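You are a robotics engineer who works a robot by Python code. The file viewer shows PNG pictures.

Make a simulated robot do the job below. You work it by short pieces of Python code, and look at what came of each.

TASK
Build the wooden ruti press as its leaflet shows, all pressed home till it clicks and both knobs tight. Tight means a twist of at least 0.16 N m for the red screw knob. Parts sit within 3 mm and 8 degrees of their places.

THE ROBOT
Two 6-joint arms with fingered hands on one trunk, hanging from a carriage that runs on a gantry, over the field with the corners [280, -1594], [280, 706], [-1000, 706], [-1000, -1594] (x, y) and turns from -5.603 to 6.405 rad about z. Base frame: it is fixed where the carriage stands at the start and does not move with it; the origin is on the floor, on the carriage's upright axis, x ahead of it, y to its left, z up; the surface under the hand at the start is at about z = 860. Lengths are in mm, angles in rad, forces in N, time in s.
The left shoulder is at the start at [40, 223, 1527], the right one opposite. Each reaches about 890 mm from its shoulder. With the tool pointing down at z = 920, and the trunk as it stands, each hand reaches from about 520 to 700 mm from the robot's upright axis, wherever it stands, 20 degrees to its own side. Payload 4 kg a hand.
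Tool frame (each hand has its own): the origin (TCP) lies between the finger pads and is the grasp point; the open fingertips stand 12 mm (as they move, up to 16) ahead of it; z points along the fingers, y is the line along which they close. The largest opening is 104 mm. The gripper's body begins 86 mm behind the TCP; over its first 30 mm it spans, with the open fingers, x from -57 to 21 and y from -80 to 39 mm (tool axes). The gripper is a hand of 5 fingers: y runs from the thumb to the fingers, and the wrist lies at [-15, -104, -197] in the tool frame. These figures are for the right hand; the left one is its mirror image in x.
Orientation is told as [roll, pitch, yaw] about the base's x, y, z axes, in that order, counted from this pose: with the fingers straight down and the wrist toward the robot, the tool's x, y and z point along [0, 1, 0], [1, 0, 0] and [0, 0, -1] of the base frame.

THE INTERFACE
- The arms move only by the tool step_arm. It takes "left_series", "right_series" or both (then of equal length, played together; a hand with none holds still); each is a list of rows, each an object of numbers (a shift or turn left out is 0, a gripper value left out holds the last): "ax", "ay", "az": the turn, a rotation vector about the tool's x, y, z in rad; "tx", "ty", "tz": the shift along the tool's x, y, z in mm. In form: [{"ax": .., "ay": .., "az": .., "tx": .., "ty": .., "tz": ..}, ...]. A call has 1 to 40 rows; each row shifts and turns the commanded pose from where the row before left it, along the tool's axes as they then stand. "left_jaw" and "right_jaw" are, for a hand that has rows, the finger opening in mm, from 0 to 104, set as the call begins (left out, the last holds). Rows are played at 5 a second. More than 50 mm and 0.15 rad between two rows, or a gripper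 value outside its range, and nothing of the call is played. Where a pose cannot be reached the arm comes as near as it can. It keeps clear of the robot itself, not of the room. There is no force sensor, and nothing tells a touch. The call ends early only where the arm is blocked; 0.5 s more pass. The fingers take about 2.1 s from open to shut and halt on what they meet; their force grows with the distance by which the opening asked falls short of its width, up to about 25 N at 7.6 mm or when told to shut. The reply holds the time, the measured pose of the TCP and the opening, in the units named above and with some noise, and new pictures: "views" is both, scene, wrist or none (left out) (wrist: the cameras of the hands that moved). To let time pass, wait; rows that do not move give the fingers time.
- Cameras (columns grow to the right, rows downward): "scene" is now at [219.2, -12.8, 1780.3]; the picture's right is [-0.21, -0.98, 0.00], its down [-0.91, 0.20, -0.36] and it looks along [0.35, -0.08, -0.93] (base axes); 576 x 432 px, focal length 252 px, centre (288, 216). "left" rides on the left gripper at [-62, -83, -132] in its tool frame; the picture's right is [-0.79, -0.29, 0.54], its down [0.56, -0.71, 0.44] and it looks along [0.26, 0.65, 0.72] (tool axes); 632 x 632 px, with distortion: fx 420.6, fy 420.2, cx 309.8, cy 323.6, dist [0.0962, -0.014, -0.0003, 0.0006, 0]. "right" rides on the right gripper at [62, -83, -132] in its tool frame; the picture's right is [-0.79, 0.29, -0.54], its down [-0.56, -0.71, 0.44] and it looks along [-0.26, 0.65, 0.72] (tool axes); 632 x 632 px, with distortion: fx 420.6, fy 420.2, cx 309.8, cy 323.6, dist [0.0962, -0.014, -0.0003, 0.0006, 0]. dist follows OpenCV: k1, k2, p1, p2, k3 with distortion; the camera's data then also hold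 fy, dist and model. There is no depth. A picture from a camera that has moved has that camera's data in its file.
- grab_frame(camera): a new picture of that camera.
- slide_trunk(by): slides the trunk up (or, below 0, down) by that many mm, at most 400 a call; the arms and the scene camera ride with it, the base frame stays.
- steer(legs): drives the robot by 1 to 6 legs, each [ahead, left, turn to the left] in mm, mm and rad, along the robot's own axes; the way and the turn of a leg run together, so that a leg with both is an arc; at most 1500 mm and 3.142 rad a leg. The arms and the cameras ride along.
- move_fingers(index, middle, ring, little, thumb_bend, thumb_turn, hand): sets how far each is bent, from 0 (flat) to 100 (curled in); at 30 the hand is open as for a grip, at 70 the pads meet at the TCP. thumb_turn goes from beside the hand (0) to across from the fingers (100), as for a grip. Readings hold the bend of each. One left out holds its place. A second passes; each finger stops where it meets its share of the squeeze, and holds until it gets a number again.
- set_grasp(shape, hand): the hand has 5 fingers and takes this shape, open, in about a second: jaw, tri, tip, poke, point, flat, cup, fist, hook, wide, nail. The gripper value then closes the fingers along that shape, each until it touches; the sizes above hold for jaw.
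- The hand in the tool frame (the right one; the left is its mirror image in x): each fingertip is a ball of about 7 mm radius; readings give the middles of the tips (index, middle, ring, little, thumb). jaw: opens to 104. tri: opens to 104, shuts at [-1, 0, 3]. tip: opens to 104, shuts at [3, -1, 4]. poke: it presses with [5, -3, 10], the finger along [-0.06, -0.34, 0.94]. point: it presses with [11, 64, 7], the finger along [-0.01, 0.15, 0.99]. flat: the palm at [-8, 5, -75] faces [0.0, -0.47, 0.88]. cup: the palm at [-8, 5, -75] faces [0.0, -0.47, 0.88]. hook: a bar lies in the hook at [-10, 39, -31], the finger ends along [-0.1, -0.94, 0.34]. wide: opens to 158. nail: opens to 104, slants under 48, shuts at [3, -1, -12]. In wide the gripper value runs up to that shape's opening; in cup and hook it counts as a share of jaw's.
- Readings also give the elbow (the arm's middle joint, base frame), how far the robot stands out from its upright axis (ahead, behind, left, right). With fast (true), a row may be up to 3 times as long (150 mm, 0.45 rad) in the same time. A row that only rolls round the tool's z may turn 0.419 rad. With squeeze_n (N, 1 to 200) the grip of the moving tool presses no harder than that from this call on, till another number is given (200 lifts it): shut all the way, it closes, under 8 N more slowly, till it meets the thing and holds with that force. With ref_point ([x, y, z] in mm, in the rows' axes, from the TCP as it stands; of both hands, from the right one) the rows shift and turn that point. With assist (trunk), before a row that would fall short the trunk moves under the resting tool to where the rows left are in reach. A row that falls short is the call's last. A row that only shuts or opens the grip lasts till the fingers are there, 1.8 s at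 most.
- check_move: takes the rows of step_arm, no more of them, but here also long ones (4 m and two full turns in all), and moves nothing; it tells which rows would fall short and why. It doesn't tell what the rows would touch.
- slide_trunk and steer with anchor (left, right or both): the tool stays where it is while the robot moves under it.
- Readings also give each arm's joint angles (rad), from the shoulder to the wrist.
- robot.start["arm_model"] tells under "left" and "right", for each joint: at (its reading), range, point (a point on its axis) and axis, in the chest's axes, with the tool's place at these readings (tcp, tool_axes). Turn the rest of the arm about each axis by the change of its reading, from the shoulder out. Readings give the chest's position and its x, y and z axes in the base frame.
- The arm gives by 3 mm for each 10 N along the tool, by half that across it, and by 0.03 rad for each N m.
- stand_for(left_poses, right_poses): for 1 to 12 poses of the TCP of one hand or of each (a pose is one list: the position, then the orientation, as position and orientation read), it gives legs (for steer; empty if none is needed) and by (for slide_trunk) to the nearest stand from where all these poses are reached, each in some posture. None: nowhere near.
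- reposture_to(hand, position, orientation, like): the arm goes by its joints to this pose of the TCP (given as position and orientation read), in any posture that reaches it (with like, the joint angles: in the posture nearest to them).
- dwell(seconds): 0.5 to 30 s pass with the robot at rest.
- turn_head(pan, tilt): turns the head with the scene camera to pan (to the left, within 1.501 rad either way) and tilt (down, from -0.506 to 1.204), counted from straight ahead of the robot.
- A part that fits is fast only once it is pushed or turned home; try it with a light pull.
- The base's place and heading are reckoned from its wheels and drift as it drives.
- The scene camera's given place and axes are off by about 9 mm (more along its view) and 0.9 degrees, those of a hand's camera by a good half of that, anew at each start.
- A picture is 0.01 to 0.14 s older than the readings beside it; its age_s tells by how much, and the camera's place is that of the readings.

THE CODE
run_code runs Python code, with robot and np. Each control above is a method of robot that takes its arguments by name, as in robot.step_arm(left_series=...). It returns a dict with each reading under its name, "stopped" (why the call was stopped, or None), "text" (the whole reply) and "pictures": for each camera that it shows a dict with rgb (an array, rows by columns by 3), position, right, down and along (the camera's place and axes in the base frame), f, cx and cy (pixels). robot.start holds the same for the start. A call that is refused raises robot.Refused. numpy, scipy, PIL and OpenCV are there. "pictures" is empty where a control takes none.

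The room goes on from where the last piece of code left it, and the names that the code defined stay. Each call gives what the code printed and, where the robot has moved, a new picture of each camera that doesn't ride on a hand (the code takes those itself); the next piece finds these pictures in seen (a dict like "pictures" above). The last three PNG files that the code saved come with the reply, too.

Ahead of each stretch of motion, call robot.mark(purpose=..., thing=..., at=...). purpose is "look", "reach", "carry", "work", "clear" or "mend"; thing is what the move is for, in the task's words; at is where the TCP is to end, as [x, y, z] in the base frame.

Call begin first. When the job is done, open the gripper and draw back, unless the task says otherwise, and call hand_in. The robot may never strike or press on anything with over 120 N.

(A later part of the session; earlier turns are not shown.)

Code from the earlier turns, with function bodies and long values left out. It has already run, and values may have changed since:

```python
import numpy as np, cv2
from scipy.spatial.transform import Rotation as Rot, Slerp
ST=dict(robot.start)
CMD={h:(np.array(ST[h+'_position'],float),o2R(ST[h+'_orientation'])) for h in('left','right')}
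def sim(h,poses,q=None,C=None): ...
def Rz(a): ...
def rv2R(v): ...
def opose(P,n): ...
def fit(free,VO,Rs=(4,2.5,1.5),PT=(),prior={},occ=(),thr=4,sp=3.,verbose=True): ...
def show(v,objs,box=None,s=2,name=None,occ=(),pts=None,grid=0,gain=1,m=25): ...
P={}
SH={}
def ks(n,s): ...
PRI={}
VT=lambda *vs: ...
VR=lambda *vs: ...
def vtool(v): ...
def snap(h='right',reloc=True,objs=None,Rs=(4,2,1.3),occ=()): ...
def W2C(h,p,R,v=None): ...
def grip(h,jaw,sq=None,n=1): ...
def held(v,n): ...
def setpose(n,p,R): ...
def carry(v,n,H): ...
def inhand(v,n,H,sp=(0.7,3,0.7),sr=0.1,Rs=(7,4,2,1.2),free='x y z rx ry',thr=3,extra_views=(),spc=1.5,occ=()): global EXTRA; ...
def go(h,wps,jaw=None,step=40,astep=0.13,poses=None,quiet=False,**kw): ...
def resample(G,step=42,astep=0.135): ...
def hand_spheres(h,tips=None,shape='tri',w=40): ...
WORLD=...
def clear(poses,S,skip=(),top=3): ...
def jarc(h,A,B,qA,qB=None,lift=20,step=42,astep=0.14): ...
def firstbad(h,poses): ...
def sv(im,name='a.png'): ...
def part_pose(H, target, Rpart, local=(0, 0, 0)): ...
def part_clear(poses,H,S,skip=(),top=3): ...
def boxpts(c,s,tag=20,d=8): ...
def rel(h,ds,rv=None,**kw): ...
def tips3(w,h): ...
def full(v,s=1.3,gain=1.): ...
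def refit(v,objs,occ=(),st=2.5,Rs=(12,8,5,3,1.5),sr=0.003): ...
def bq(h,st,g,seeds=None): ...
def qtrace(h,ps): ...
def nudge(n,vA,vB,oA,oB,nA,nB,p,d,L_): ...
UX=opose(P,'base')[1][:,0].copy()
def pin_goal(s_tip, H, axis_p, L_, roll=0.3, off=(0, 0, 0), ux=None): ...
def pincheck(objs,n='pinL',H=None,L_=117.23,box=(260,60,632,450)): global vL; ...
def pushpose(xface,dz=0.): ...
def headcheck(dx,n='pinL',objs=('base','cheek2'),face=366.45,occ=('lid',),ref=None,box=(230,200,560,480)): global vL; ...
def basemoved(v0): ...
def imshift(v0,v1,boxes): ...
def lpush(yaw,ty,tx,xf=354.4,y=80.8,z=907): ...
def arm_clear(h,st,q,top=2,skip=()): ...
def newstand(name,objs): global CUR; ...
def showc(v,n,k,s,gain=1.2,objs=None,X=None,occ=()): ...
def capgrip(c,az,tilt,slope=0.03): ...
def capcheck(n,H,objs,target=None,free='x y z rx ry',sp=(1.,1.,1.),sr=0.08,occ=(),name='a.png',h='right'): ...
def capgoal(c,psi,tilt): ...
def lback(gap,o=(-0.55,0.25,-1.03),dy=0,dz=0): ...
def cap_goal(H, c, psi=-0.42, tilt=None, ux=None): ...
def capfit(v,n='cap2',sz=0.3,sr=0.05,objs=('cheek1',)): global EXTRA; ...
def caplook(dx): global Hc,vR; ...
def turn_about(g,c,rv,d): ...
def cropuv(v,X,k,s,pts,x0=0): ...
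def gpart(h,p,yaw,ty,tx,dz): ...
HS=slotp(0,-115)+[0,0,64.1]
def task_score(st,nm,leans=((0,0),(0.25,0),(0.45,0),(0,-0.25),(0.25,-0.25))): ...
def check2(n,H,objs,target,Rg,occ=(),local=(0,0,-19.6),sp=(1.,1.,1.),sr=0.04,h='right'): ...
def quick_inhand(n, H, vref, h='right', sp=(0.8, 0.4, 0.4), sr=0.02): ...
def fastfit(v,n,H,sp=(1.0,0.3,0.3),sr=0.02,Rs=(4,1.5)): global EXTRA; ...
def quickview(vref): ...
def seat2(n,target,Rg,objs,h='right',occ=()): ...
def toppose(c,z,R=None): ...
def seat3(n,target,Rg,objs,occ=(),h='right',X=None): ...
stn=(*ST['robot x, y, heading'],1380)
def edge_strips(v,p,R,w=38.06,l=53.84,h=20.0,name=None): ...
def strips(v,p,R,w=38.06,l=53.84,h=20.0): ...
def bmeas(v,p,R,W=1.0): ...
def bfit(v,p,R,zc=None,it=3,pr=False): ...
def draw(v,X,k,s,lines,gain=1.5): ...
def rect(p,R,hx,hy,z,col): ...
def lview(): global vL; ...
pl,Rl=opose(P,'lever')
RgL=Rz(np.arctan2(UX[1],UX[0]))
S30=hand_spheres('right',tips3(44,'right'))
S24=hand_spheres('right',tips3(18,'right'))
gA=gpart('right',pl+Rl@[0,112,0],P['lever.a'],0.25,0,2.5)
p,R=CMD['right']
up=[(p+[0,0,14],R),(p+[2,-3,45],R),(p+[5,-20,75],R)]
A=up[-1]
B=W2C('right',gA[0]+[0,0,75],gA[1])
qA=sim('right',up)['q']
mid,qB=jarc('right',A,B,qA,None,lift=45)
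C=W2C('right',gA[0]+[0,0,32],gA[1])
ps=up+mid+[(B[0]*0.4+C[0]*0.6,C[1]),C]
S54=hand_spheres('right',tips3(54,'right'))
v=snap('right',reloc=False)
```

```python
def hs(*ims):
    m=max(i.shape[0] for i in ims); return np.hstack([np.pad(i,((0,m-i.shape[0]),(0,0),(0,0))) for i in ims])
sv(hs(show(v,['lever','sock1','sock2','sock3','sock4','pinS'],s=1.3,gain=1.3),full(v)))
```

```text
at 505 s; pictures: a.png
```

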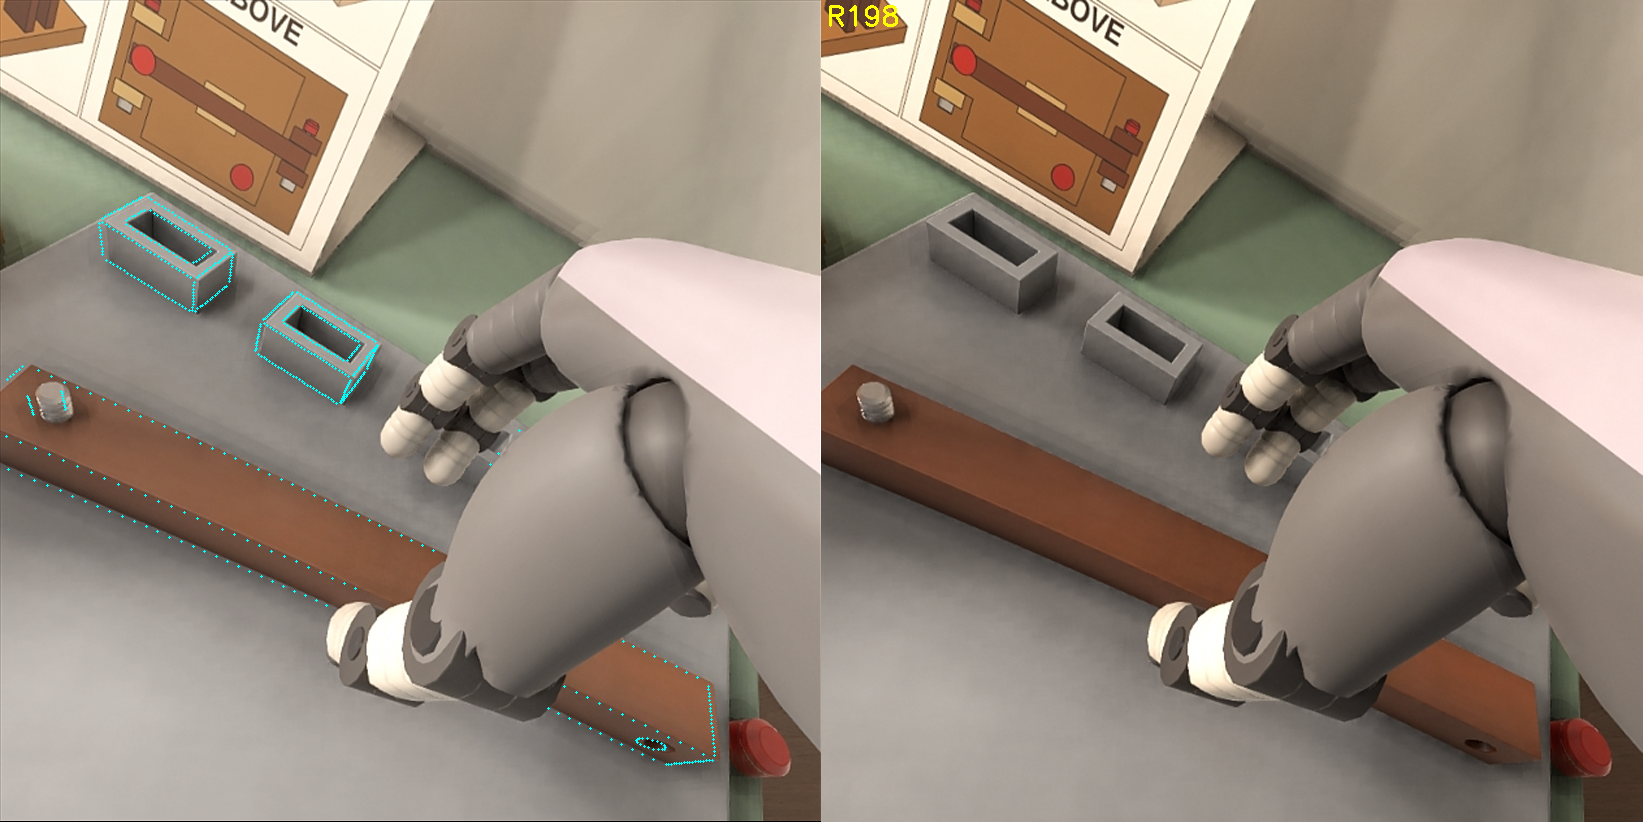

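```python
import inspect
print([ (k,round(float(x),2)) for k,x in P.items() if '.' not in k])
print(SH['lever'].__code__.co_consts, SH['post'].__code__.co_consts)
refit(v,['sock1','sock2','lever'],st=2,Rs=(7,4,2.5,1.3))
vLv=v
sv(hs(showc(v,'lever',45,9,1.6,X=pl+Rl@[0,222,14]),showc(v,'lever',45,9,1.6,X=pl+Rl@[-6,0,0])))
```

```text
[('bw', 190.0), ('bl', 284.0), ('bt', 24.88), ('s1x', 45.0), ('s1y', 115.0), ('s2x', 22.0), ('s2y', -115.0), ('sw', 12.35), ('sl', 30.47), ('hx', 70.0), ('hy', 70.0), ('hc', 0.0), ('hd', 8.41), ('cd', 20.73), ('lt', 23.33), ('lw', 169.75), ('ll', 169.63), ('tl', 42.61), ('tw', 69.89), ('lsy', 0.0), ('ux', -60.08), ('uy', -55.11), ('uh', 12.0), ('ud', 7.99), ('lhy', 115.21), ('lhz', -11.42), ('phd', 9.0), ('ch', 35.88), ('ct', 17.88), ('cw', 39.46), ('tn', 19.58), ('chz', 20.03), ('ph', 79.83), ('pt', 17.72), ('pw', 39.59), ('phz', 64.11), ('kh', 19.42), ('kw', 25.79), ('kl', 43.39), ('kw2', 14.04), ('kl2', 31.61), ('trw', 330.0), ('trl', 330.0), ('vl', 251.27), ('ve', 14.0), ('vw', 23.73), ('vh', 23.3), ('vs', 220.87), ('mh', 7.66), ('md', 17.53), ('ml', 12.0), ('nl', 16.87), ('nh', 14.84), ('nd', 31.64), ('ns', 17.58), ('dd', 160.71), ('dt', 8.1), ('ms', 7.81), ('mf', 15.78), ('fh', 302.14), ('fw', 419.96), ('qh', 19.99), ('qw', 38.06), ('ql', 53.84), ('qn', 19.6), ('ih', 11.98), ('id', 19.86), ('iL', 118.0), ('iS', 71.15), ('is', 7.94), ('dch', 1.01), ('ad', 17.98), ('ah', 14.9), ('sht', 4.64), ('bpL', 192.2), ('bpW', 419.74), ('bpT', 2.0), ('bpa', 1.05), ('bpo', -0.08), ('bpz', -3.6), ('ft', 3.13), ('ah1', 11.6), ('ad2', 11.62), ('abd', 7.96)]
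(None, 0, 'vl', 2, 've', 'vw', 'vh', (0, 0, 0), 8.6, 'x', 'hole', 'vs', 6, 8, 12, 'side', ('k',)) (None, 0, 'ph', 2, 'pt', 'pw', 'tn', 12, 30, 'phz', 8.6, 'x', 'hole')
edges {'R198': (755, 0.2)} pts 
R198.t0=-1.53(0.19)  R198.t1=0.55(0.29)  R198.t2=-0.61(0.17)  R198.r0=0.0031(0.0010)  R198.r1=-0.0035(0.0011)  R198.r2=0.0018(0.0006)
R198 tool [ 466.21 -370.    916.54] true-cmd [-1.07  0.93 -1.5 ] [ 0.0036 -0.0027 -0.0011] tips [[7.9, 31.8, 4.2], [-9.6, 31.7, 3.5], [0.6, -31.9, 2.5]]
at 505 s; pictures: a.png
```

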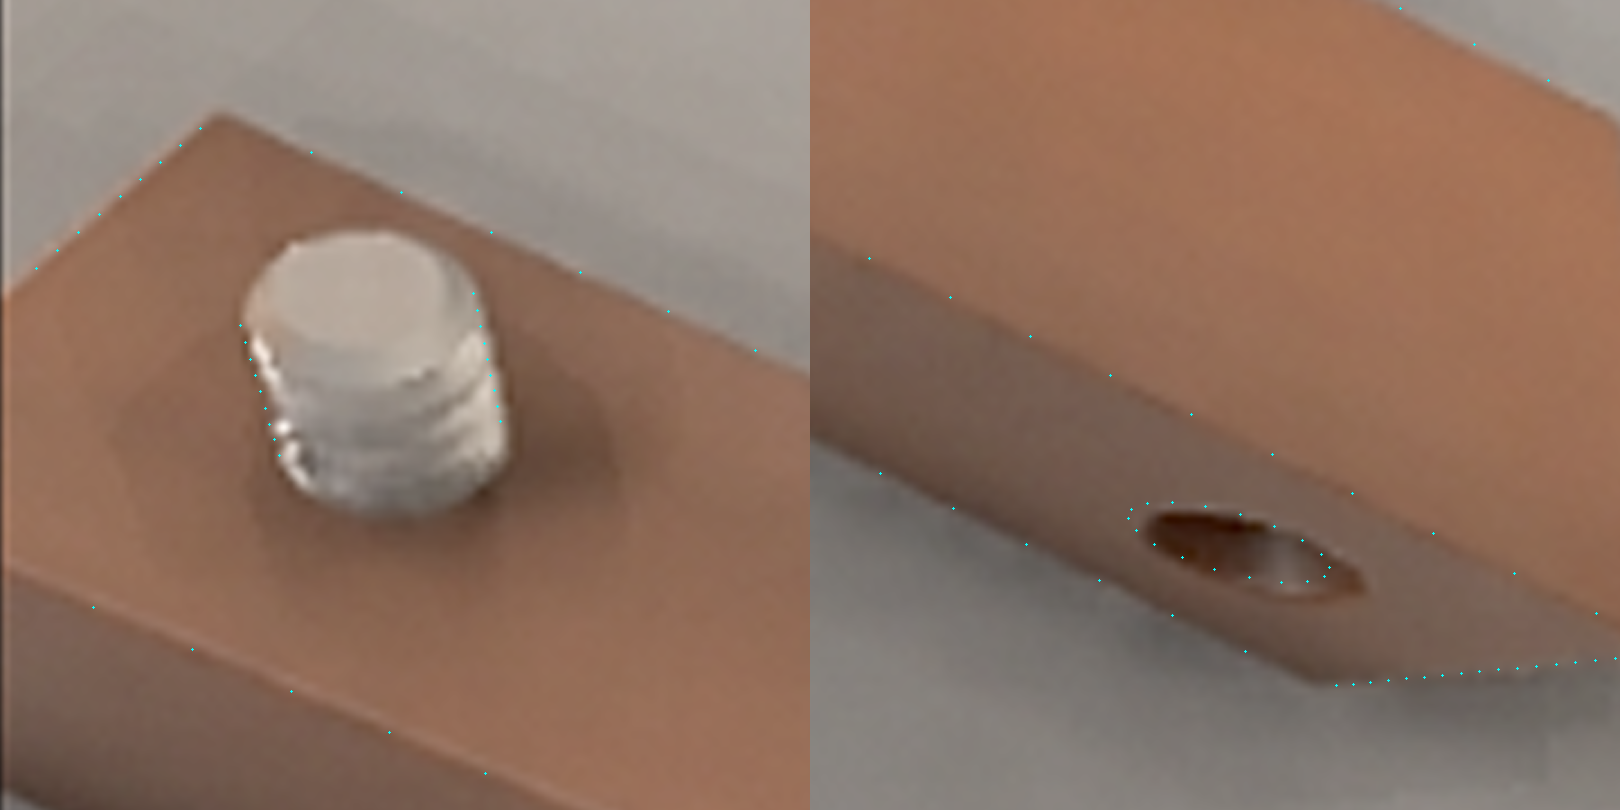

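```python
fl0=SH['lever']; P['vhd']=9.2
def lever_sh(P):
    q=fl0(P); q[1]['h']=np.array([P['vhd']/2,P['vhd']/2,q[1]['h'][2]]); return q
SH['lever']=lever_sh
pl,Rl=opose(P,'lever'); setpose('lever',pl+Rl@[0,-1,0],Rl); P['ve']=13; P['vs']+=0.8
fit(['lever.x','lever.y','lever.a','ve','vl','vs','vhd'],{v:['lever']},Rs=(3,2,1.3),sp=1,thr=2.5)
pl,Rl=opose(P,'lever')
sv(hs(showc(v,'lever',45,9,1.6,X=pl+Rl@[0,222,14]),showc(v,'lever',30,13.5,1.9,X=pl+Rl@[-10,-3,0])))
```

```text
edges {'R198': (343, 0.13)} pts 
lever.x=481.67(0.05)  lever.y=-482.62(0.11)  lever.a=0.1361(0.0003)  ve=12.67(0.13)  vl=251.31(0.09)  vs=222.02(0.14)  vhd=9.25(0.17)
at 505 s; pictures: a.png
```

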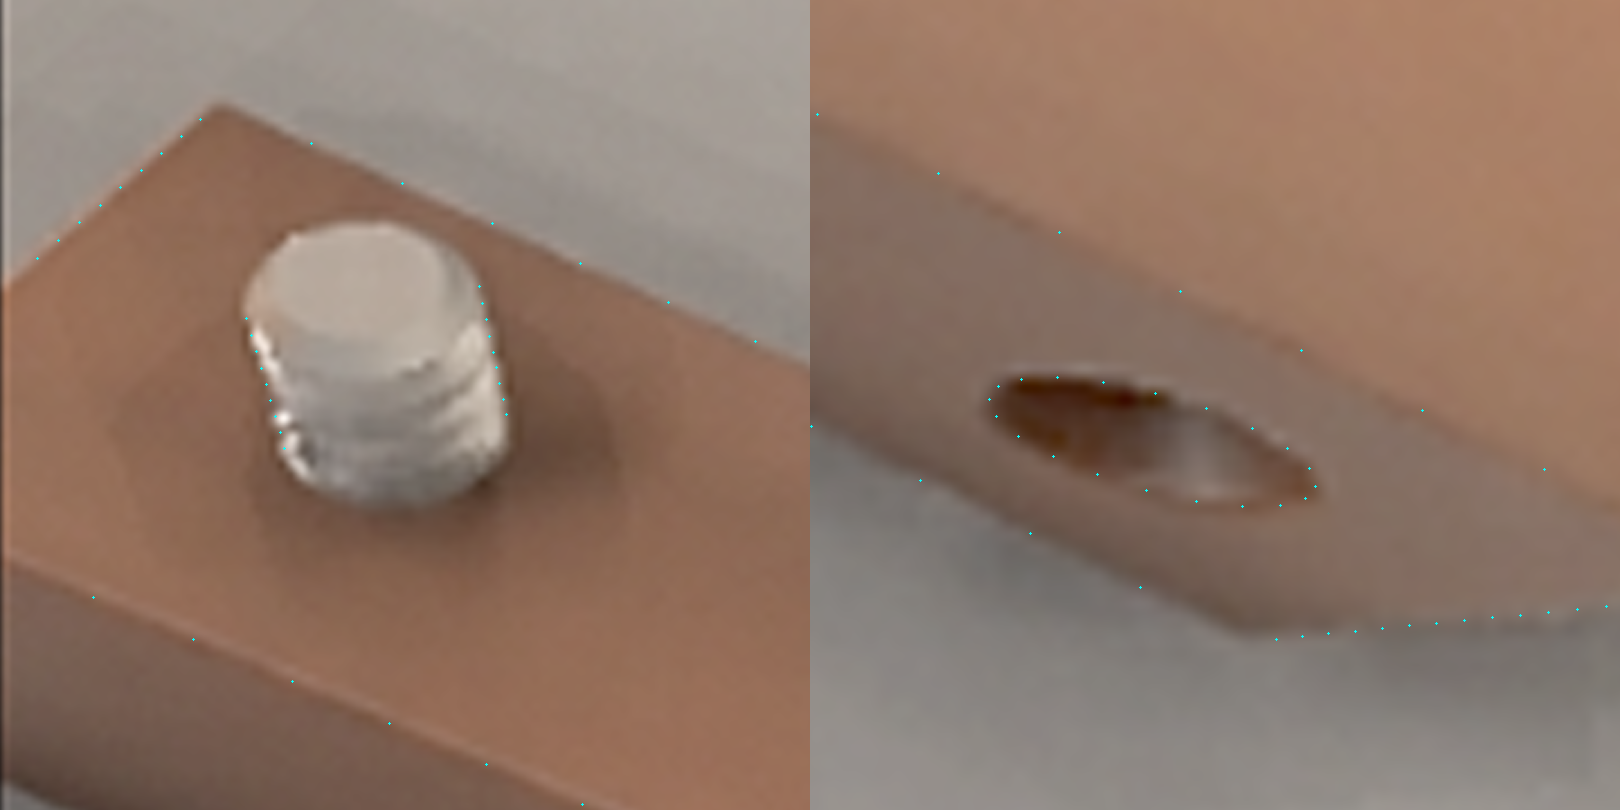

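```python
gA=gpart('right',pl+Rl@[0,116,0],P['lever.a'],0.25,0,2.5)
C=W2C('right',gA[0]+[0.5,-0.5,0.6],gA[1])
go('right',None,poses=[(C[0]+[0,0,14],C[1]),(C[0]+[0,0,4],C[1]),C],jaw=42)
grip('right',0,20)
robot.mark(purpose='carry',thing='lever',at=[420,-33,957])
v=snap('right',reloc=False); refit(v,['sock1','sock2'],st=2,Rs=(7,4,2.5,1.3))
fit(['lever.x','lever.y','lever.a'],{v:['lever']},Rs=(7,4,2,1.3),sp=2,thr=2.5); HL=held(v,'lever'); print(HL)
sv(hs(show(v,['lever','sock1','sock2'],s=1.3,gain=1.3),full(v)))
```

```text
right pos [ 467.6 -368.4  886.7] ori [0.247 0.003 0.137] d [-1.2  0.8 -1. ] da [ 0. -0. -0.] w 42.0 t 508.0 chest [-159.1, 58.4, 1379.4]
grip None 23.5 [[7.2, 16.2, 3.5], [-9.5, 17.5, 3.2], [-0.6, -21.7, 2.4]] t 509.8
R199 tool [ 467.68 -370.05  887.81] true-cmd [-1.15 -0.81  0.07] [ 0.0002  0.0009 -0.0031] tips [[7.2, 16.2, 3.5], [-9.5, 17.5, 3.2], [-0.6, -21.7, 2.4]]
edges {'R199': (584, 0.21)} pts 
R199.t0=-0.05(0.38)  R199.t1=1.12(0.41)  R199.t2=-0.84(0.42)  R199.r0=0.0027(0.0014)  R199.r1=-0.0021(0.0021)  R199.r2=0.0015(0.0016)
R199 tool [ 467.95 -368.43  887.11] true-cmd [-0.88  0.81 -0.63] [ 0.0028 -0.0012 -0.0017] tips [[7.2, 16.2, 3.5], [-9.5, 17.5, 3.2], [-0.6, -21.7, 2.4]]
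edges {'R199': (198, 0.23)} pts 
lever.x=479.98(0.05)  lever.y=-483.05(0.07)  lever.a=0.1369(0.0004)
(array([-113.50438161,   -3.55506553,  -21.0597285 ]), array([[ 0.00169464,  0.96904982,  0.24685942],
       [ 0.99999783, -0.0013429 , -0.00159323],
       [-0.00121241,  0.24686159, -0.96904999]]))
at 510 s; pictures: scene, a.png
```

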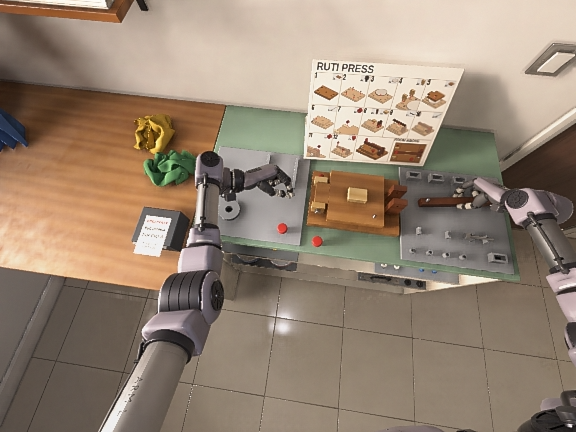

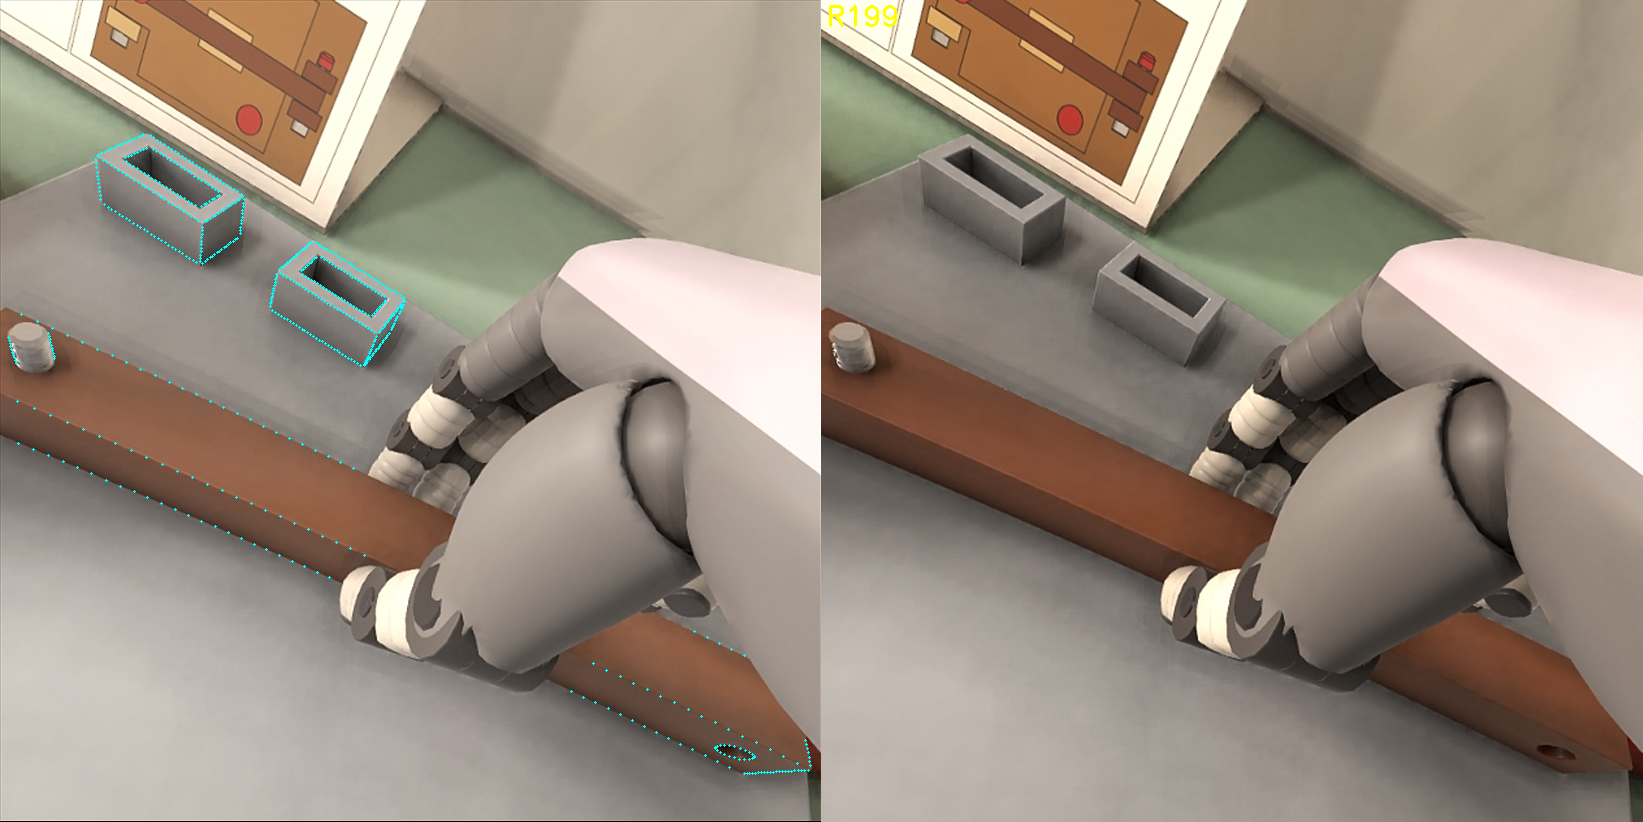

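```python
p,R=CMD['right']; up=[(p+[0,0,8],R),(p+[0,0,30],R),(p+[-2,6,65],R),(p+[-5,18,100],R)]
A=up[-1]; gB=part_pose(HL,HS+[0,0,50],RgL); B=W2C('right',*gB); qA=sim('right',up)['q']
mid,qB=jarc('right',A,B,qA,None,lift=35,astep=0.1)
C=W2C('right',*part_pose(HL,HS+[0,0,34],RgL))
ps=up+mid+[C]
LV=boxpts((0,113,0),(23.7,251.3,23.3))
print(sim('right',ps),firstbad('right',ps)); rs=resample(ps,8,0.03); print(clear(rs,S24,skip=['lever'],top=3),part_clear(rs[4:],HL,LV,skip=['lever'])); qtrace('right',ps)
print([np.round(Rot.from_matrix(R_@HL[1]).as_euler('xyz'),2).tolist() for _,R_ in ps])
SL=hand_spheres('left',ST['left_fingertips']); Xl=CMD['left'][0]+SL[:,:3]@CMD['left'][1].T
print(min((np.linalg.norm((p_+(HL[0]+LV[:,:3]@HL[1].T)@R_.T)[:,None]-Xl[None],axis=2)-SL[:,3]).min() for p_,R_ in ps))
```

```text
{'margin': np.float64(0.3), 'err': np.float64(0.0), 'jump': np.float64(0.21), 'q': array([ 0.13,  0.12,  0.  ,  1.99,  0.07, -1.43,  0.49])} (None, '')
[(22.3, 'env2', 11, 0), (33.2, 'sock3', 1, 0), (41.0, 'block', 11, 55)] [(7.5, 'post1', 20, 51), (7.9, 'post2', 20, 51), (35.0, 'block', 20, 51)]
[[ 469.   -369.    896.     -0.07    0.98    1.3     1.33   -0.72   -0.1     1.08    0.  ]
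 [ 469.   -369.    918.     -0.12    1.05    1.37    1.35   -0.7    -0.02    1.03    0.  ]
 [ 467.   -363.    953.     -0.24    1.18    1.49    1.38   -0.64    0.12    0.92    0.  ]
 [ 464.   -351.    988.     -0.43    1.39    1.61    1.44   -0.47    0.3     0.73    0.  ]
 [ 461.   -332.    996.     -0.4     1.38    1.67    1.35   -0.54    0.31    0.75    0.  ]
 [ 459.   -309.   1005.     -0.36    1.36    1.74    1.26   -0.61    0.32    0.77    0.  ]
 [ 455.   -281.   1015.     -0.31    1.32    1.83    1.13   -0.7     0.34    0.68    0.  ]
 [ 451.   -244.   1026.     -0.25    1.21    1.93    0.98   -0.82    0.36    0.58    0.  ]
 [ 446.   -205.   1033.     -0.18    1.06    2.02    0.81   -0.94    0.38    0.5     0.  ]
 [ 441.   -166.   1034.     -0.11    0.86    2.08    0.64   -1.07    0.41    0.43    0.  ]
 [ 437.   -133.   1032.     -0.05    0.67    2.11    0.5    -1.17    0.43    0.41    0.  ]
 [ 434.   -106.   1027.     -0.      0.51    2.11    0.38   -1.26    0.44    0.4     0.  ]
 [ 431.    -81.   1022.      0.04    0.37    2.1     0.28   -1.34    0.46    0.42    0.  ]
 [ 428.    -57.   1016.      0.09    0.24    2.07    0.17   -1.41    0.47    0.42    0.  ]
 [ 425.    -34.   1010.      0.15    0.12    2.02    0.07   -1.49    0.49    0.3     0.  ]
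 [ 425.    -34.    994.      0.13    0.12    1.99    0.07   -1.43    0.49    0.3     0.  ]]
[[-0.0, 0.0, 0.14], [-0.0, 0.0, 0.14], [-0.0, 0.0, 0.14], [-0.0, 0.0, 0.14], [-0.05, 0.01, 0.22], [-0.1, 0.02, 0.3], [-0.16, 0.01, 0.37], [-0.21, -0.01, 0.43], [-0.23, -0.06, 0.44], [-0.21, -0.12, 0.39], [-0.16, -0.14, 0.31], [-0.11, -0.14, 0.22], [-0.06, -0.11, 0.14], [-0.02, -0.06, 0.07], [-0.0, 0.0, -0.0], [-0.0, 0.0, -0.0]]
73.20173643260983
at 513 s; pictures: scene
```

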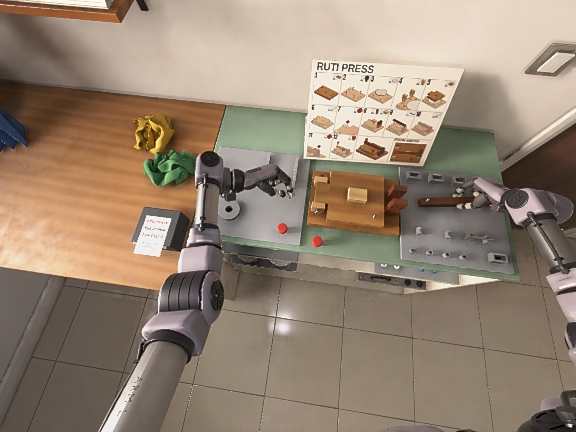

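```python
n=len(mid); rv=Rot.from_matrix(B[1]@A[1].T).as_rotvec()
for bow in(0,15,30):
    mid2=[(m[0]+[bow*np.sin(np.pi*(i+1)/n),0,0],rv2R(rv*(i+1)/n)@A[1]) for i,m in enumerate(mid)]
    ps2=up+mid2+[C]; print(bow,sim('right',ps2),firstbad('right',ps2))
mid2=[(m[0]+[15*np.sin(np.pi*(i+1)/n),0,0],rv2R(rv*(i+1)/n)@A[1]) for i,m in enumerate(mid)]; ps2=up+mid2+[C]
qtrace('right',ps2)
print(part_clear(resample(ps[3:-2],8,0.03),HL,LV,skip=['lever']),part_clear(resample(ps2[3:-2],8,0.03),HL,LV,skip=['lever']))
```

```text
0 {'margin': np.float64(0.0), 'err': np.float64(58.0), 'jump': np.float64(0.48), 'q': array([-1.15,  2.54,  0.  ,  1.93, -0.21, -0.6 ,  3.  ])} (6, "(row 6: the arm can't take that pose from this posture; short by 11.0 ")
15 {'margin': np.float64(0.3), 'err': np.float64(0.0), 'jump': np.float64(0.21), 'q': array([ 0.13,  0.12,  0.  ,  1.99,  0.07, -1.43,  0.49])} (None, '')
30 {'margin': np.float64(0.3), 'err': np.float64(0.0), 'jump': np.float64(0.21), 'q': array([ 0.13,  0.12,  0.  ,  1.99,  0.07, -1.43,  0.49])} (None, '')
[[ 469.   -369.    896.     -0.07    0.98    1.3     1.33   -0.72   -0.1     1.08    0.  ]
 [ 469.   -369.    918.     -0.12    1.05    1.37    1.35   -0.7    -0.02    1.03    0.  ]
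 [ 467.   -363.    953.     -0.24    1.18    1.49    1.38   -0.64    0.12    0.92    0.  ]
 [ 464.   -351.    988.     -0.43    1.39    1.61    1.44   -0.47    0.3     0.73    0.  ]
 [ 466.   -332.    996.     -0.43    1.39    1.67    1.3    -0.48    0.46    0.73    0.  ]
 [ 467.   -309.   1005.     -0.4     1.36    1.74    1.17   -0.54    0.59    0.75    0.  ]
 [ 466.   -281.   1015.     -0.33    1.29    1.81    1.03   -0.65    0.69    0.71    0.  ]
 [ 464.   -244.   1026.     -0.22    1.16    1.89    0.9    -0.83    0.74    0.62    0.  ]
 [ 461.   -205.   1033.     -0.1     0.99    1.96    0.78   -1.03    0.74    0.56    0.  ]
 [ 456.   -166.   1034.     -0.      0.8     2.      0.64   -1.22    0.71    0.51    0.  ]
 [ 451.   -133.   1032.      0.06    0.63    2.03    0.52   -1.34    0.66    0.49    0.  ]
 [ 445.   -106.   1027.      0.1     0.48    2.04    0.4    -1.41    0.62    0.48    0.  ]
 [ 439.    -81.   1022.      0.12    0.36    2.04    0.29   -1.46    0.57    0.48    0.  ]
 [ 432.    -57.   1016.      0.14    0.23    2.03    0.18   -1.48    0.53    0.41    0.  ]
 [ 425.    -34.   1010.      0.15    0.12    2.02    0.07   -1.49    0.49    0.3     0.  ]
 [ 425.    -34.    994.      0.13    0.12    1.99    0.07   -1.43    0.49    0.3     0.  ]]
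[(10.5, 'post2', 20, 9), (14.8, 'post1', 20, 8), (50.1, 'block', 20, 23)] [(23.3, 'post1', 20, 6), (31.5, 'post2', 20, 38), (57.3, 'block', 20, 38)]
at 516 s; pictures: scene
```

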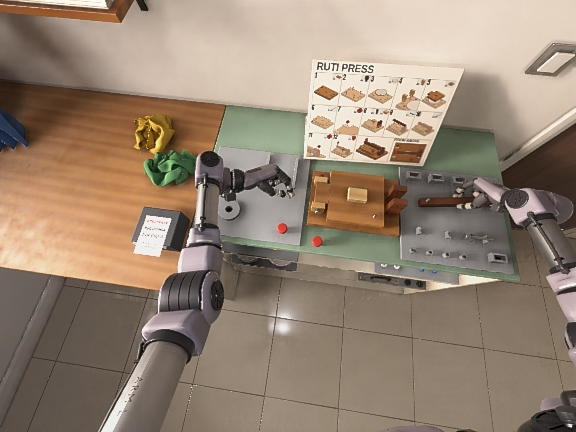

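```python
ps3=[]; base_=up+[(m[0],rv2R(rv*(i+1)/n)@A[1]) for i,m in enumerate(mid)]
off=[0,2,9,19,26,30,31,30,28,24,19,14,9,4,0]
ps3=[(g[0]+[o,0,0],g[1]) for g,o in zip(base_,off)]+[C]
s_=sim('right',ps3); fb=firstbad('right',ps3); pc=part_clear(resample(ps3[3:-2],8,0.03),HL,LV,skip=['lever']); print(s_,fb,pc,clear(resample(ps3,8,0.03),S24,skip=['lever']))
assert fb[0] is None and s_['err']<1 and pc[0][0]>18
go('right',None,poses=ps3)
v=snap('right',reloc=False); carry(v,'lever',HL); OB4=['base','lid','cheek1','cheek2','post1','post2','block']
refit(v,OB4,occ=['lever'],st=2,Rs=(7,4,2.5,1.3))
HL2,im=inhand(v,'lever',HL,sp=(1,1,1),sr=0.05,free='x y z a rx ry'); p,R=opose(P,'lever'); print('err',(p-HS).round(2),Rot.from_matrix(R@RgL.T).as_rotvec().round(3))
sv(hs(show(v,OB4+['lever'],s=1.3,gain=1.3,occ=['lever']),full(v)))
```

```text
{'margin': np.float64(0.3), 'err': np.float64(0.1), 'jump': np.float64(0.16), 'q': array([ 0.13,  0.12,  0.  ,  1.99,  0.07, -1.43,  0.49])} (None, '') [(25.2, 'post1', 20, 6), (31.5, 'post2', 20, 38), (57.3, 'block', 20, 38)] [(22.3, 'env2', 11, 0), (32.6, 'sock3', 1, 0), (41.0, 'block', 11, 55)]
right pos [425.1 -31.7 993.3] ori [0.252 0.004 0.001] d [ 0.3  2.6 -0.3] da [0.005 0.001 0.003] w 18.8 t 522.0 chest [-159.1, 58.4, 1379.4]
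R200 tool [423.78 -33.44 993.25] true-cmd [-1.02  0.86 -0.39] [0.0048 0.0005 0.0034] tips [[6.9, 13.6, 4.0], [-10.4, 14.0, 2.2], [0.3, -18.4, 2.3]]
edges {'R200': (517, 0.44)} pts 
R200.t0=0.71(0.23)  R200.t1=-0.70(0.28)  R200.t2=-1.18(0.12)  R200.r0=0.0018(0.0012)  R200.r1=-0.0019(0.0010)  R200.r2=-0.0014(0.0004)
R200 tool [424.72 -34.   992.18] true-cmd [-0.08  0.29 -1.47] [ 0.0066 -0.0013  0.002 ] tips [[6.9, 13.6, 4.0], [-10.4, 14.0, 2.2], [0.3, -18.4, 2.3]]
edges {'R200': (252, 0.13)} pts 
lever.x=420.49(0.08)  lever.y=-149.35(0.17)  lever.z=983.52(0.17)  lever.a=-0.0126(0.0012)  lever.rx=0.0088(0.0023)  lever.ry=-0.0140(0.0029)
in hand [-113.84   -4.26  -20.52] axis [ 0.242 -0.015 -0.97 ] change [-0.34 -0.7   0.54] [-1.   0.3  0.6]
err [ 0.53 -0.69 32.12] [ 0.009 -0.014 -0.011]
at 523 s; pictures: scene, a.png
```

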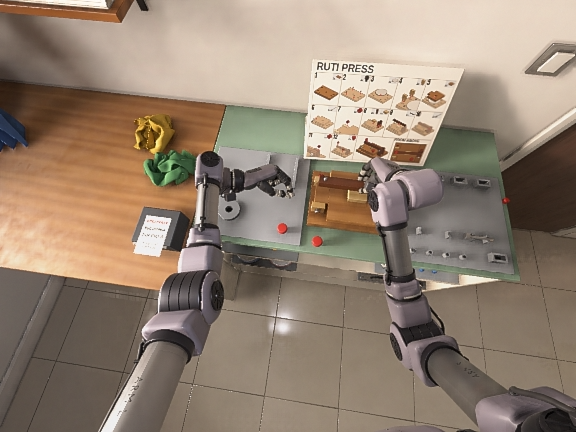

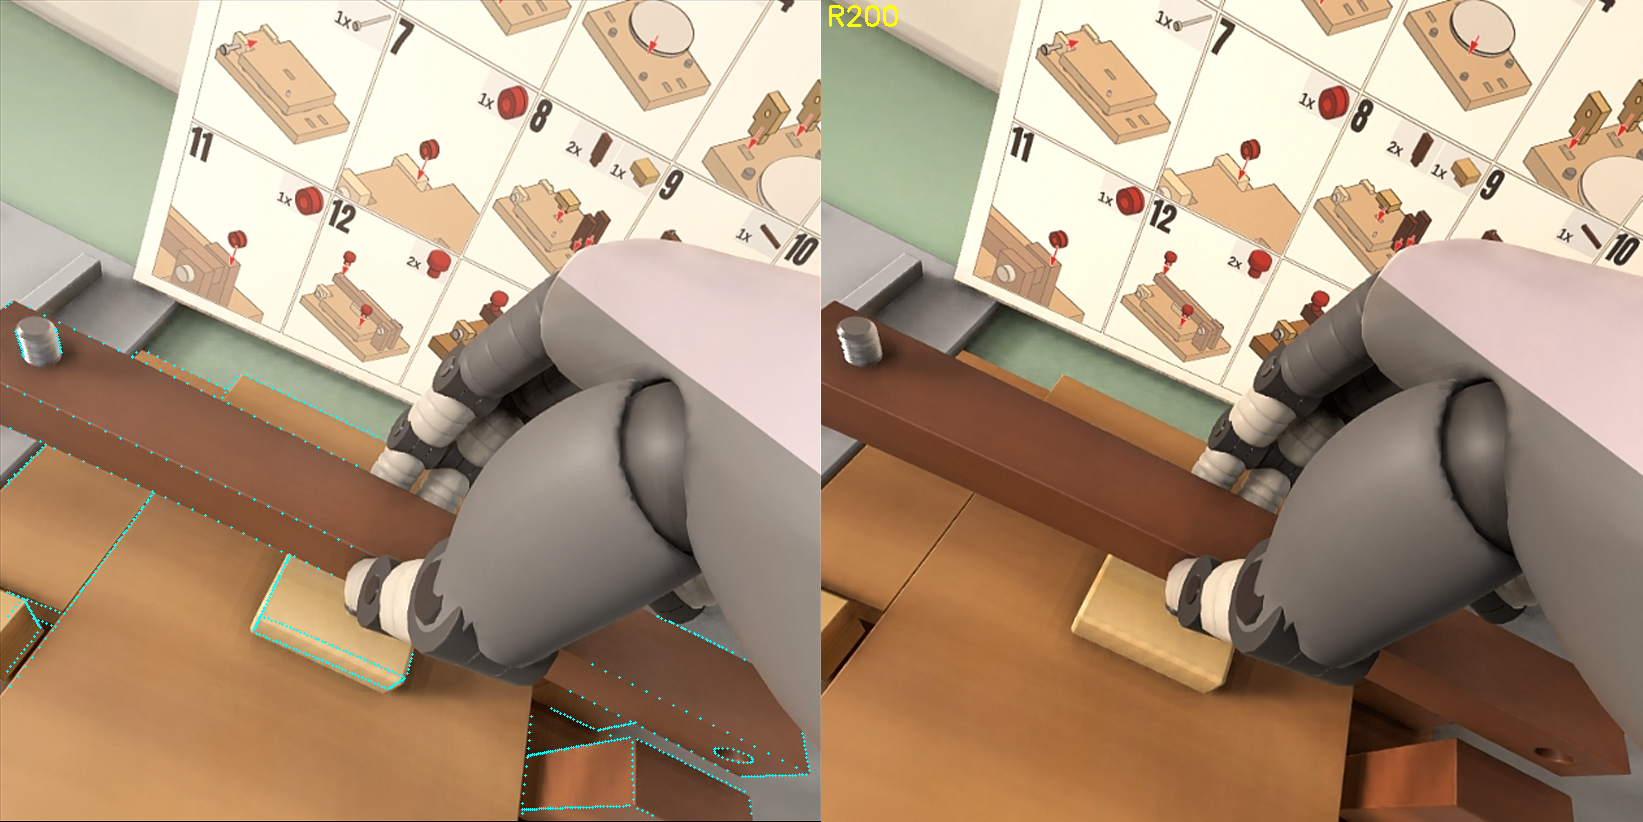

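```python
vR=v; vL=snap('left',reloc=False); refit(vL,['base','cheek1','cheek2','post1','post2'],occ=['lever','lid','block'],st=2,Rs=(7,4,2.5,1.3))
refit(vR,['base','cheek1','cheek2','post1','post2'],occ=['lever','lid','block'],st=2,Rs=(4,2.5,1.3))
fit(['lid.x','lid.y','lid.a']+VT(vR)+VR(vR)+VT(vL)+VR(vL),{vR:['base','cheek1','cheek2','post1','post2','lid'],vL:['base','cheek1','cheek2','post1','post2','lid']},Rs=(4,2,1.3),sp=2,prior=PRI,occ=['lever','block'])
sB,RgB=opose(P,'lid'); setpose('block',sB,RgB); carry(vR,'lever',HL2)
fit(ks('lever','x y z a rx ry'),{vR:['lever'],vL:['lever']},Rs=(4,2,1.3),sp=2,thr=3,occ=['post1','post2'])
p,R=opose(P,'lever'); print('err',(p-HS).round(2),Rot.from_matrix(R@RgL.T).as_rotvec().round(3)); HL3=held(vR,'lever'); print(HL3[0]-HL2[0])
sv(hs(showc(vR,'lever',100,4,1.5,objs=OB4+['lever'],X=HS+[-10,10,15],occ=['lever']),showc(vL,'lever',100,4,1.5,objs=OB4+['lever'],X=HS+[0,80,15],occ=['lever'])))
```

```text
L201 tool [378.82 170.98 967.33] true-cmd [ 0.82 -1.02 -0.67] [-0.0012 -0.0012 -0.0009] tips [[-6.0, 5.2, 4.3], [9.4, -0.7, 2.7], [-0.2, -1.8, 2.1]]
edges {'L201': (600, 0.22)} pts 
L201.t0=-0.13(0.29)  L201.t1=1.34(0.17)  L201.t2=-0.98(0.32)  L201.r0=-0.0036(0.0009)  L201.r1=0.0018(0.0013)  L201.r2=-0.0008(0.0004)
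L201 tool [378.44 171.95 966.62] true-cmd [ 0.44 -0.05 -1.38] [-0.0048  0.0006 -0.0017] tips [[-6.0, 5.2, 4.3], [9.4, -0.7, 2.7], [-0.2, -1.8, 2.1]]
edges {'R200': (283, 0.29)} pts 
R200.t0=0.86(0.24)  R200.t1=1.30(0.42)  R200.t2=-0.28(0.15)  R200.r0=-0.0011(0.0014)  R200.r1=-0.0004(0.0011)  R200.r2=-0.0045(0.0006)
R200 tool [424.57 -32.67 993.03] true-cmd [-0.22  1.63 -0.61] [ 0.0037  0.0002 -0.0011] tips [[6.9, 13.6, 4.0], [-10.4, 14.0, 2.2], [0.3, -18.4, 2.3]]
edges {'R200': (428, 0.23), 'L201': (911, 0.26)} pts 
lid.x=420.29(0.07)  lid.y=-33.44(0.08)  lid.a=-0.0017(0.0008)  R200.t0=0.49(0.23)  R200.t1=1.77(0.40)  R200.t2=-0.40(0.15)  R200.r0=-0.0029(0.0014)  R200.r1=-0.0017(0.0010)  R200.r2=-0.0043(0.0006)  L201.t0=-0.31(0.22)  L201.t1=1.41(0.14)  L201.t2=-1.03(0.27)  L201.r0=-0.0037(0.0007)  L201.r1=0.0006(0.0010)  L201.r2=-0.0008(0.0003)
edges {'R200': (204, 0.12), 'L201': (270, 0.27)} pts 
lever.x=419.82(0.05)  lever.y=-147.67(0.07)  lever.z=984.88(0.10)  lever.a=-0.0161(0.0003)  lever.rx=0.0034(0.0006)  lever.ry=-0.0129(0.0026)
err [-0.14  0.98 33.47] [ 0.003 -0.013 -0.014]
[ 0.09527685 -0.02114786  0.11635866]
at 525 s; pictures: a.png
```

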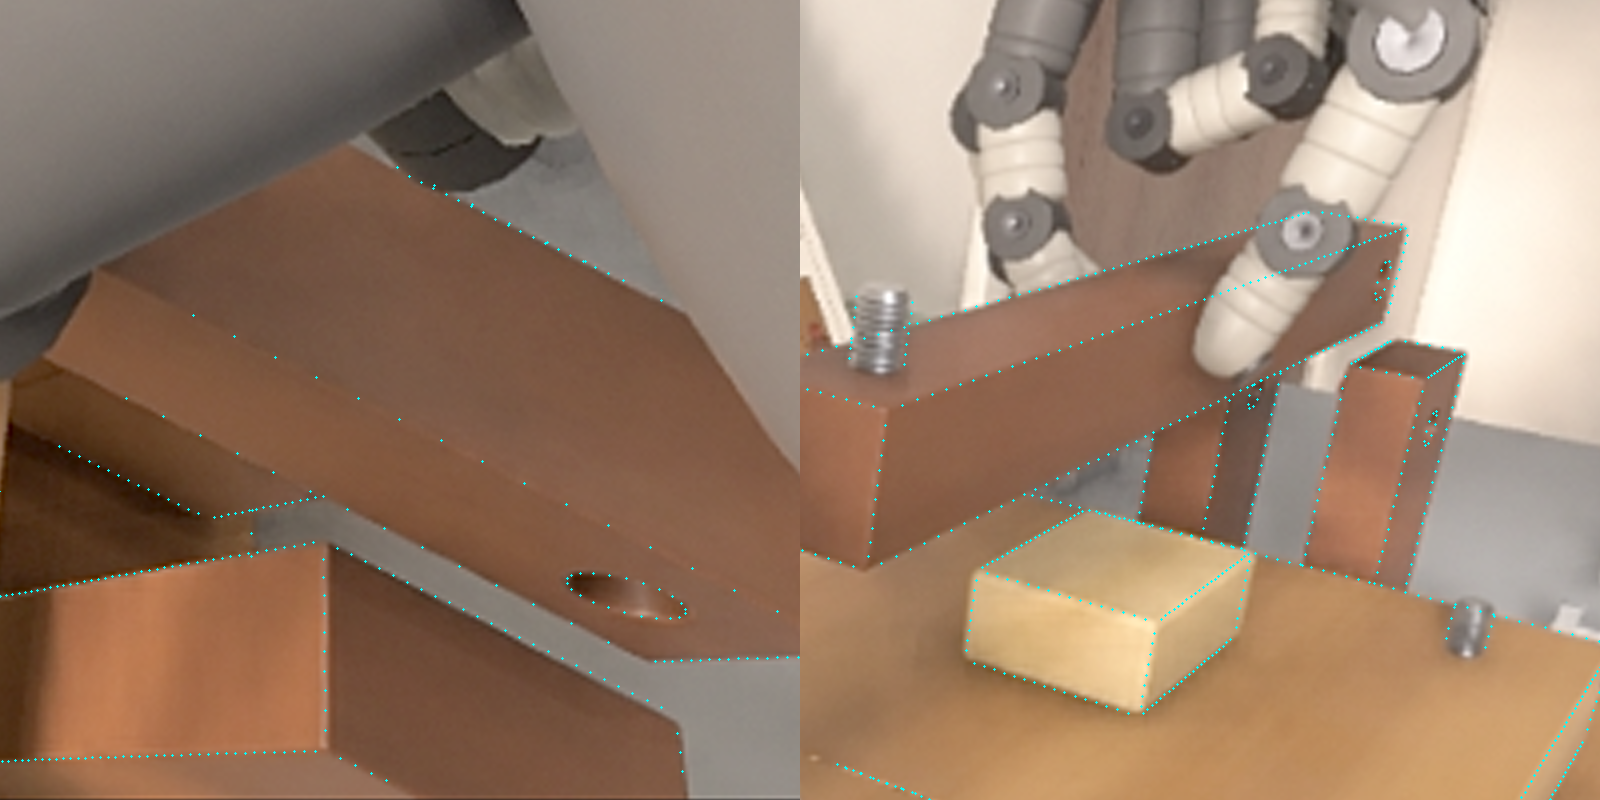

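```python
def lever_corr(vR,dz):
    p,R=opose(P,'lever'); pt,Rt=vtool(vR); loc=Rt.T@(p-pt); c=CMD['right'][0]+CMD['right'][1]@loc
    return turn_about(CMD['right'],c,Rot.from_matrix(RgL@R.T).as_rotvec(),HS+[0,0,dz]-p)
g=lever_corr(vR,3); ps=[(g[0]+[0,0,z],g[1]) for z in(28,22,12,4,0)]
print(clear(ps,S24,skip=['lever']))
go('right',None,poses=ps)
def levercheck(H):
    vR=snap('right',reloc=False); vL=snap('left',reloc=False); carry(vR,'lever',H)
    fit(VT(vR)+VR(vR)+VT(vL)+VR(vL),{vR:['base','cheek1','cheek2','post1','post2','lid'],vL:['base','cheek1','cheek2','post1','post2','lid']},Rs=(7,4,2,1.3),sp=2,prior=dict(PRI,**{k:(0,2.) for k in VT(vR)+VT(vL)},**{k:(0,0.003) for k in VR(vR)+VR(vL)}),occ=['lever','block'])
    carry(vR,'lever',H); fit(ks('lever','x y z a rx ry'),{vR:['lever'],vL:['lever']},Rs=(4,2,1.3),sp=2,thr=3,occ=['post1','post2'])
    p,R=opose(P,'lever'); print('err',(p-HS).round(2),Rot.from_matrix(R@RgL.T).as_rotvec().round(3))
    sv(hs(showc(vR,'lever',100,4,1.5,objs=OB4+['lever'],X=HS+[-10,10,5],occ=['lever','post2']),showc(vL,'lever',100,4,1.5,objs=OB4+['lever'],X=HS+[0,80,5],occ=['lever','post2']))); return vR,vL,held(vR,'lever')
vR,vL,HL4=levercheck(HL3)
```

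```text
[(9.9, 'block', 11, 4), (29.9, 'lid', 11, 4), (37.6, 'post1', 3, 4)]
right pos [423.9 -33.4 961.3] ori [0.244 0.017 0.012] d [ 0.5  1.8 -1.4] da [ 0.001  0.001 -0.   ] w 19.2 t 528.2 chest [-159.2, 58.5, 1379.4]
R202 tool [424.14 -34.8  962.16] true-cmd [ 0.72  0.39 -0.57] [-0.0009  0.0018 -0.0039] tips [[6.9, 13.6, 4.0], [-10.4, 14.0, 2.2], [0.3, -18.4, 2.3]]
L203 tool [378.81 170.99 967.32] true-cmd [ 0.81 -1.01 -0.68] [-0.0012 -0.0011 -0.0009] tips [[-6.0, 5.2, 4.3], [9.4, -0.7, 2.7], [-0.2, -1.8, 2.1]]
edges {'L203': (912, 0.26), 'R202': (415, 0.21)} pts 
R202.t0=-0.31(0.19)  R202.t1=1.01(0.28)  R202.t2=-0.39(0.11)  R202.r0=0.0001(0.0012)  R202.r1=-0.0006(0.0010)  R202.r2=-0.0028(0.0005)  L203.t0=-0.21(0.20)  L203.t1=1.39(0.13)  L203.t2=-1.08(0.27)  L203.r0=-0.0039(0.0007)  L203.r1=0.0014(0.0009)  L203.r2=-0.0007(0.0003)
edges {'L203': (210, 0.29), 'R202': (149, 0.21)} pts 
lever.x=420.18(0.09)  lever.y=-149.31(0.08)  lever.z=954.66(0.11)  lever.a=-0.0104(0.0006)  lever.rx=-0.0055(0.0007)  lever.ry=0.0070(0.0030)
err [ 0.22 -0.65  3.25] [-0.006  0.007 -0.008]
at 529 s; pictures: scene, a.png
```

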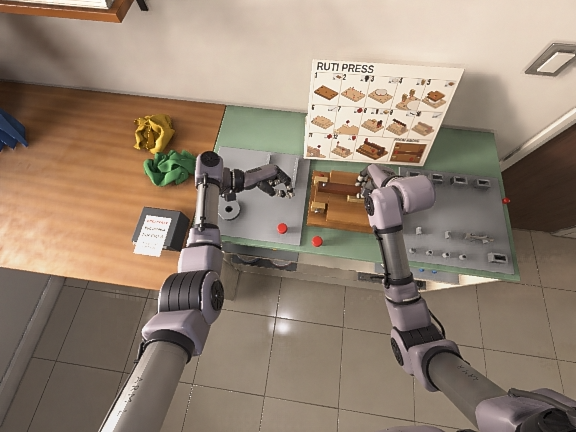

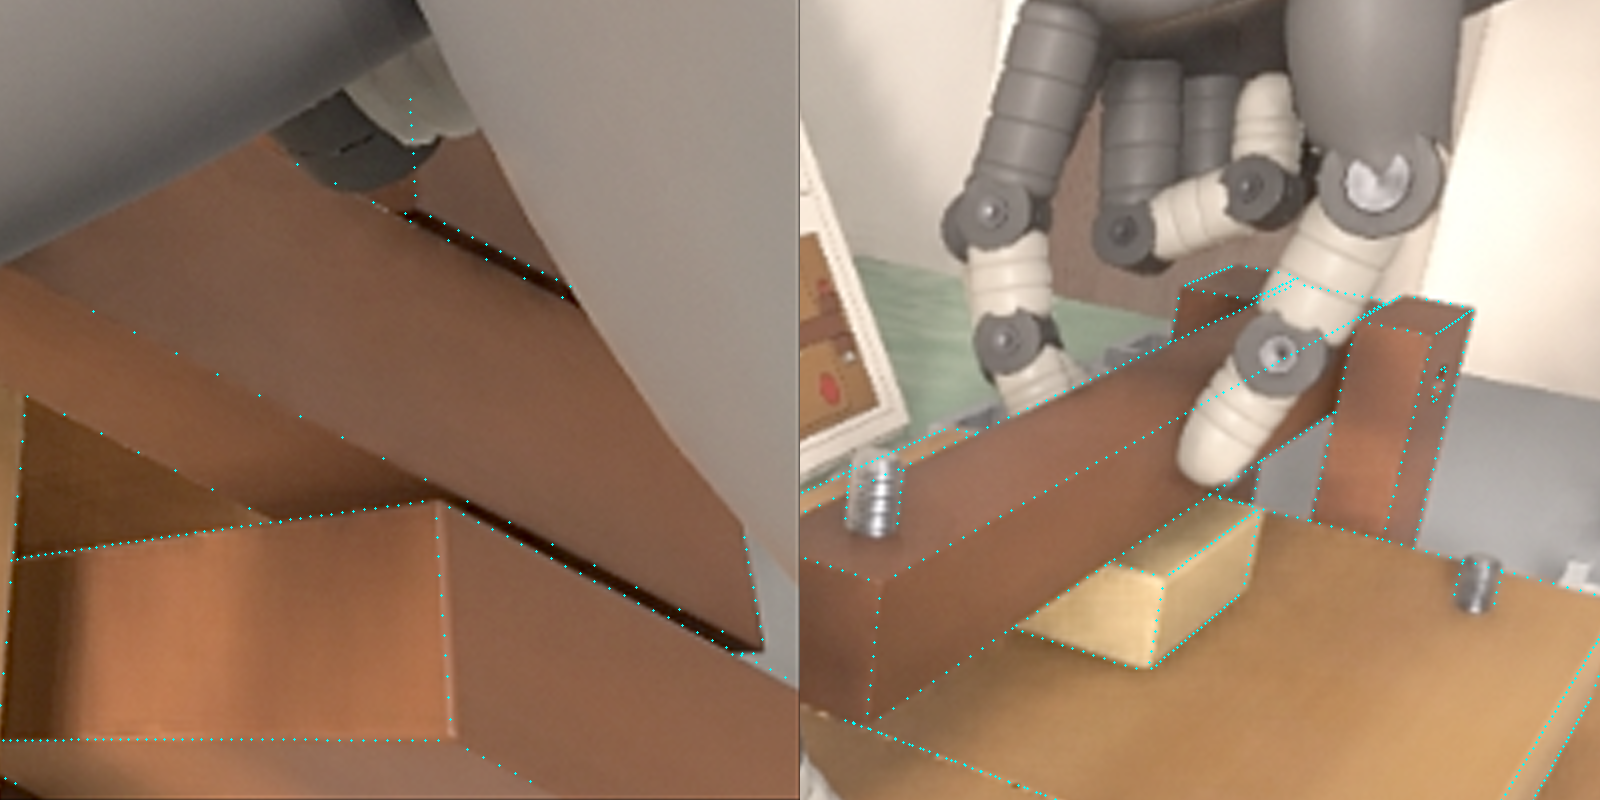

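```python
g=lever_corr(vR,-0.8); go('right',None,poses=[(g[0]+[0,0,2],g[1]),g])
vR,vL,HL4=levercheck(HL4)
```

```text
right pos [422.8 -33.4 959.2] ori [0.245 0.009 0.019] d [ 0.6  1.2 -0.1] da [-0.004  0.    -0.002] w 19.2 t 532.0 chest [-159.1, 58.5, 1379.5]
R204 tool [423.07 -35.02 959.13] true-cmd [ 0.9  -0.46 -0.19] [-0.0034 -0.0018 -0.0043] tips [[6.9, 13.6, 4.0], [-10.4, 14.0, 2.2], [0.3, -18.4, 2.3]]
L205 tool [378.82 170.99 967.33] true-cmd [ 0.82 -1.01 -0.67] [-0.0011 -0.0012 -0.0009] tips [[-6.0, 5.2, 4.3], [9.4, -0.7, 2.7], [-0.2, -1.8, 2.1]]
edges {'R204': (419, 0.21), 'L205': (915, 0.27)} pts 
R204.t0=-0.52(0.19)  R204.t1=1.88(0.28)  R204.t2=0.26(0.11)  R204.r0=-0.0021(0.0012)  R204.r1=0.0001(0.0010)  R204.r2=-0.0017(0.0004)  L205.t0=-0.19(0.20)  L205.t1=1.45(0.13)  L205.t2=-0.99(0.27)  L205.r0=-0.0037(0.0007)  L205.r1=0.0013(0.0009)  L205.r2=-0.0005(0.0004)
edges {'R204': (142, 0.14), 'L205': (201, 0.24)} pts 
lever.x=420.00(0.11)  lever.y=-148.86(0.07)  lever.z=952.64(0.11)  lever.a=-0.0002(0.0006)  lever.rx=-0.0066(0.0007)  lever.ry=-0.0007(0.0029)
err [ 0.04 -0.2   1.23] [-0.007 -0.001  0.002]
at 533 s; pictures: scene, a.png
```

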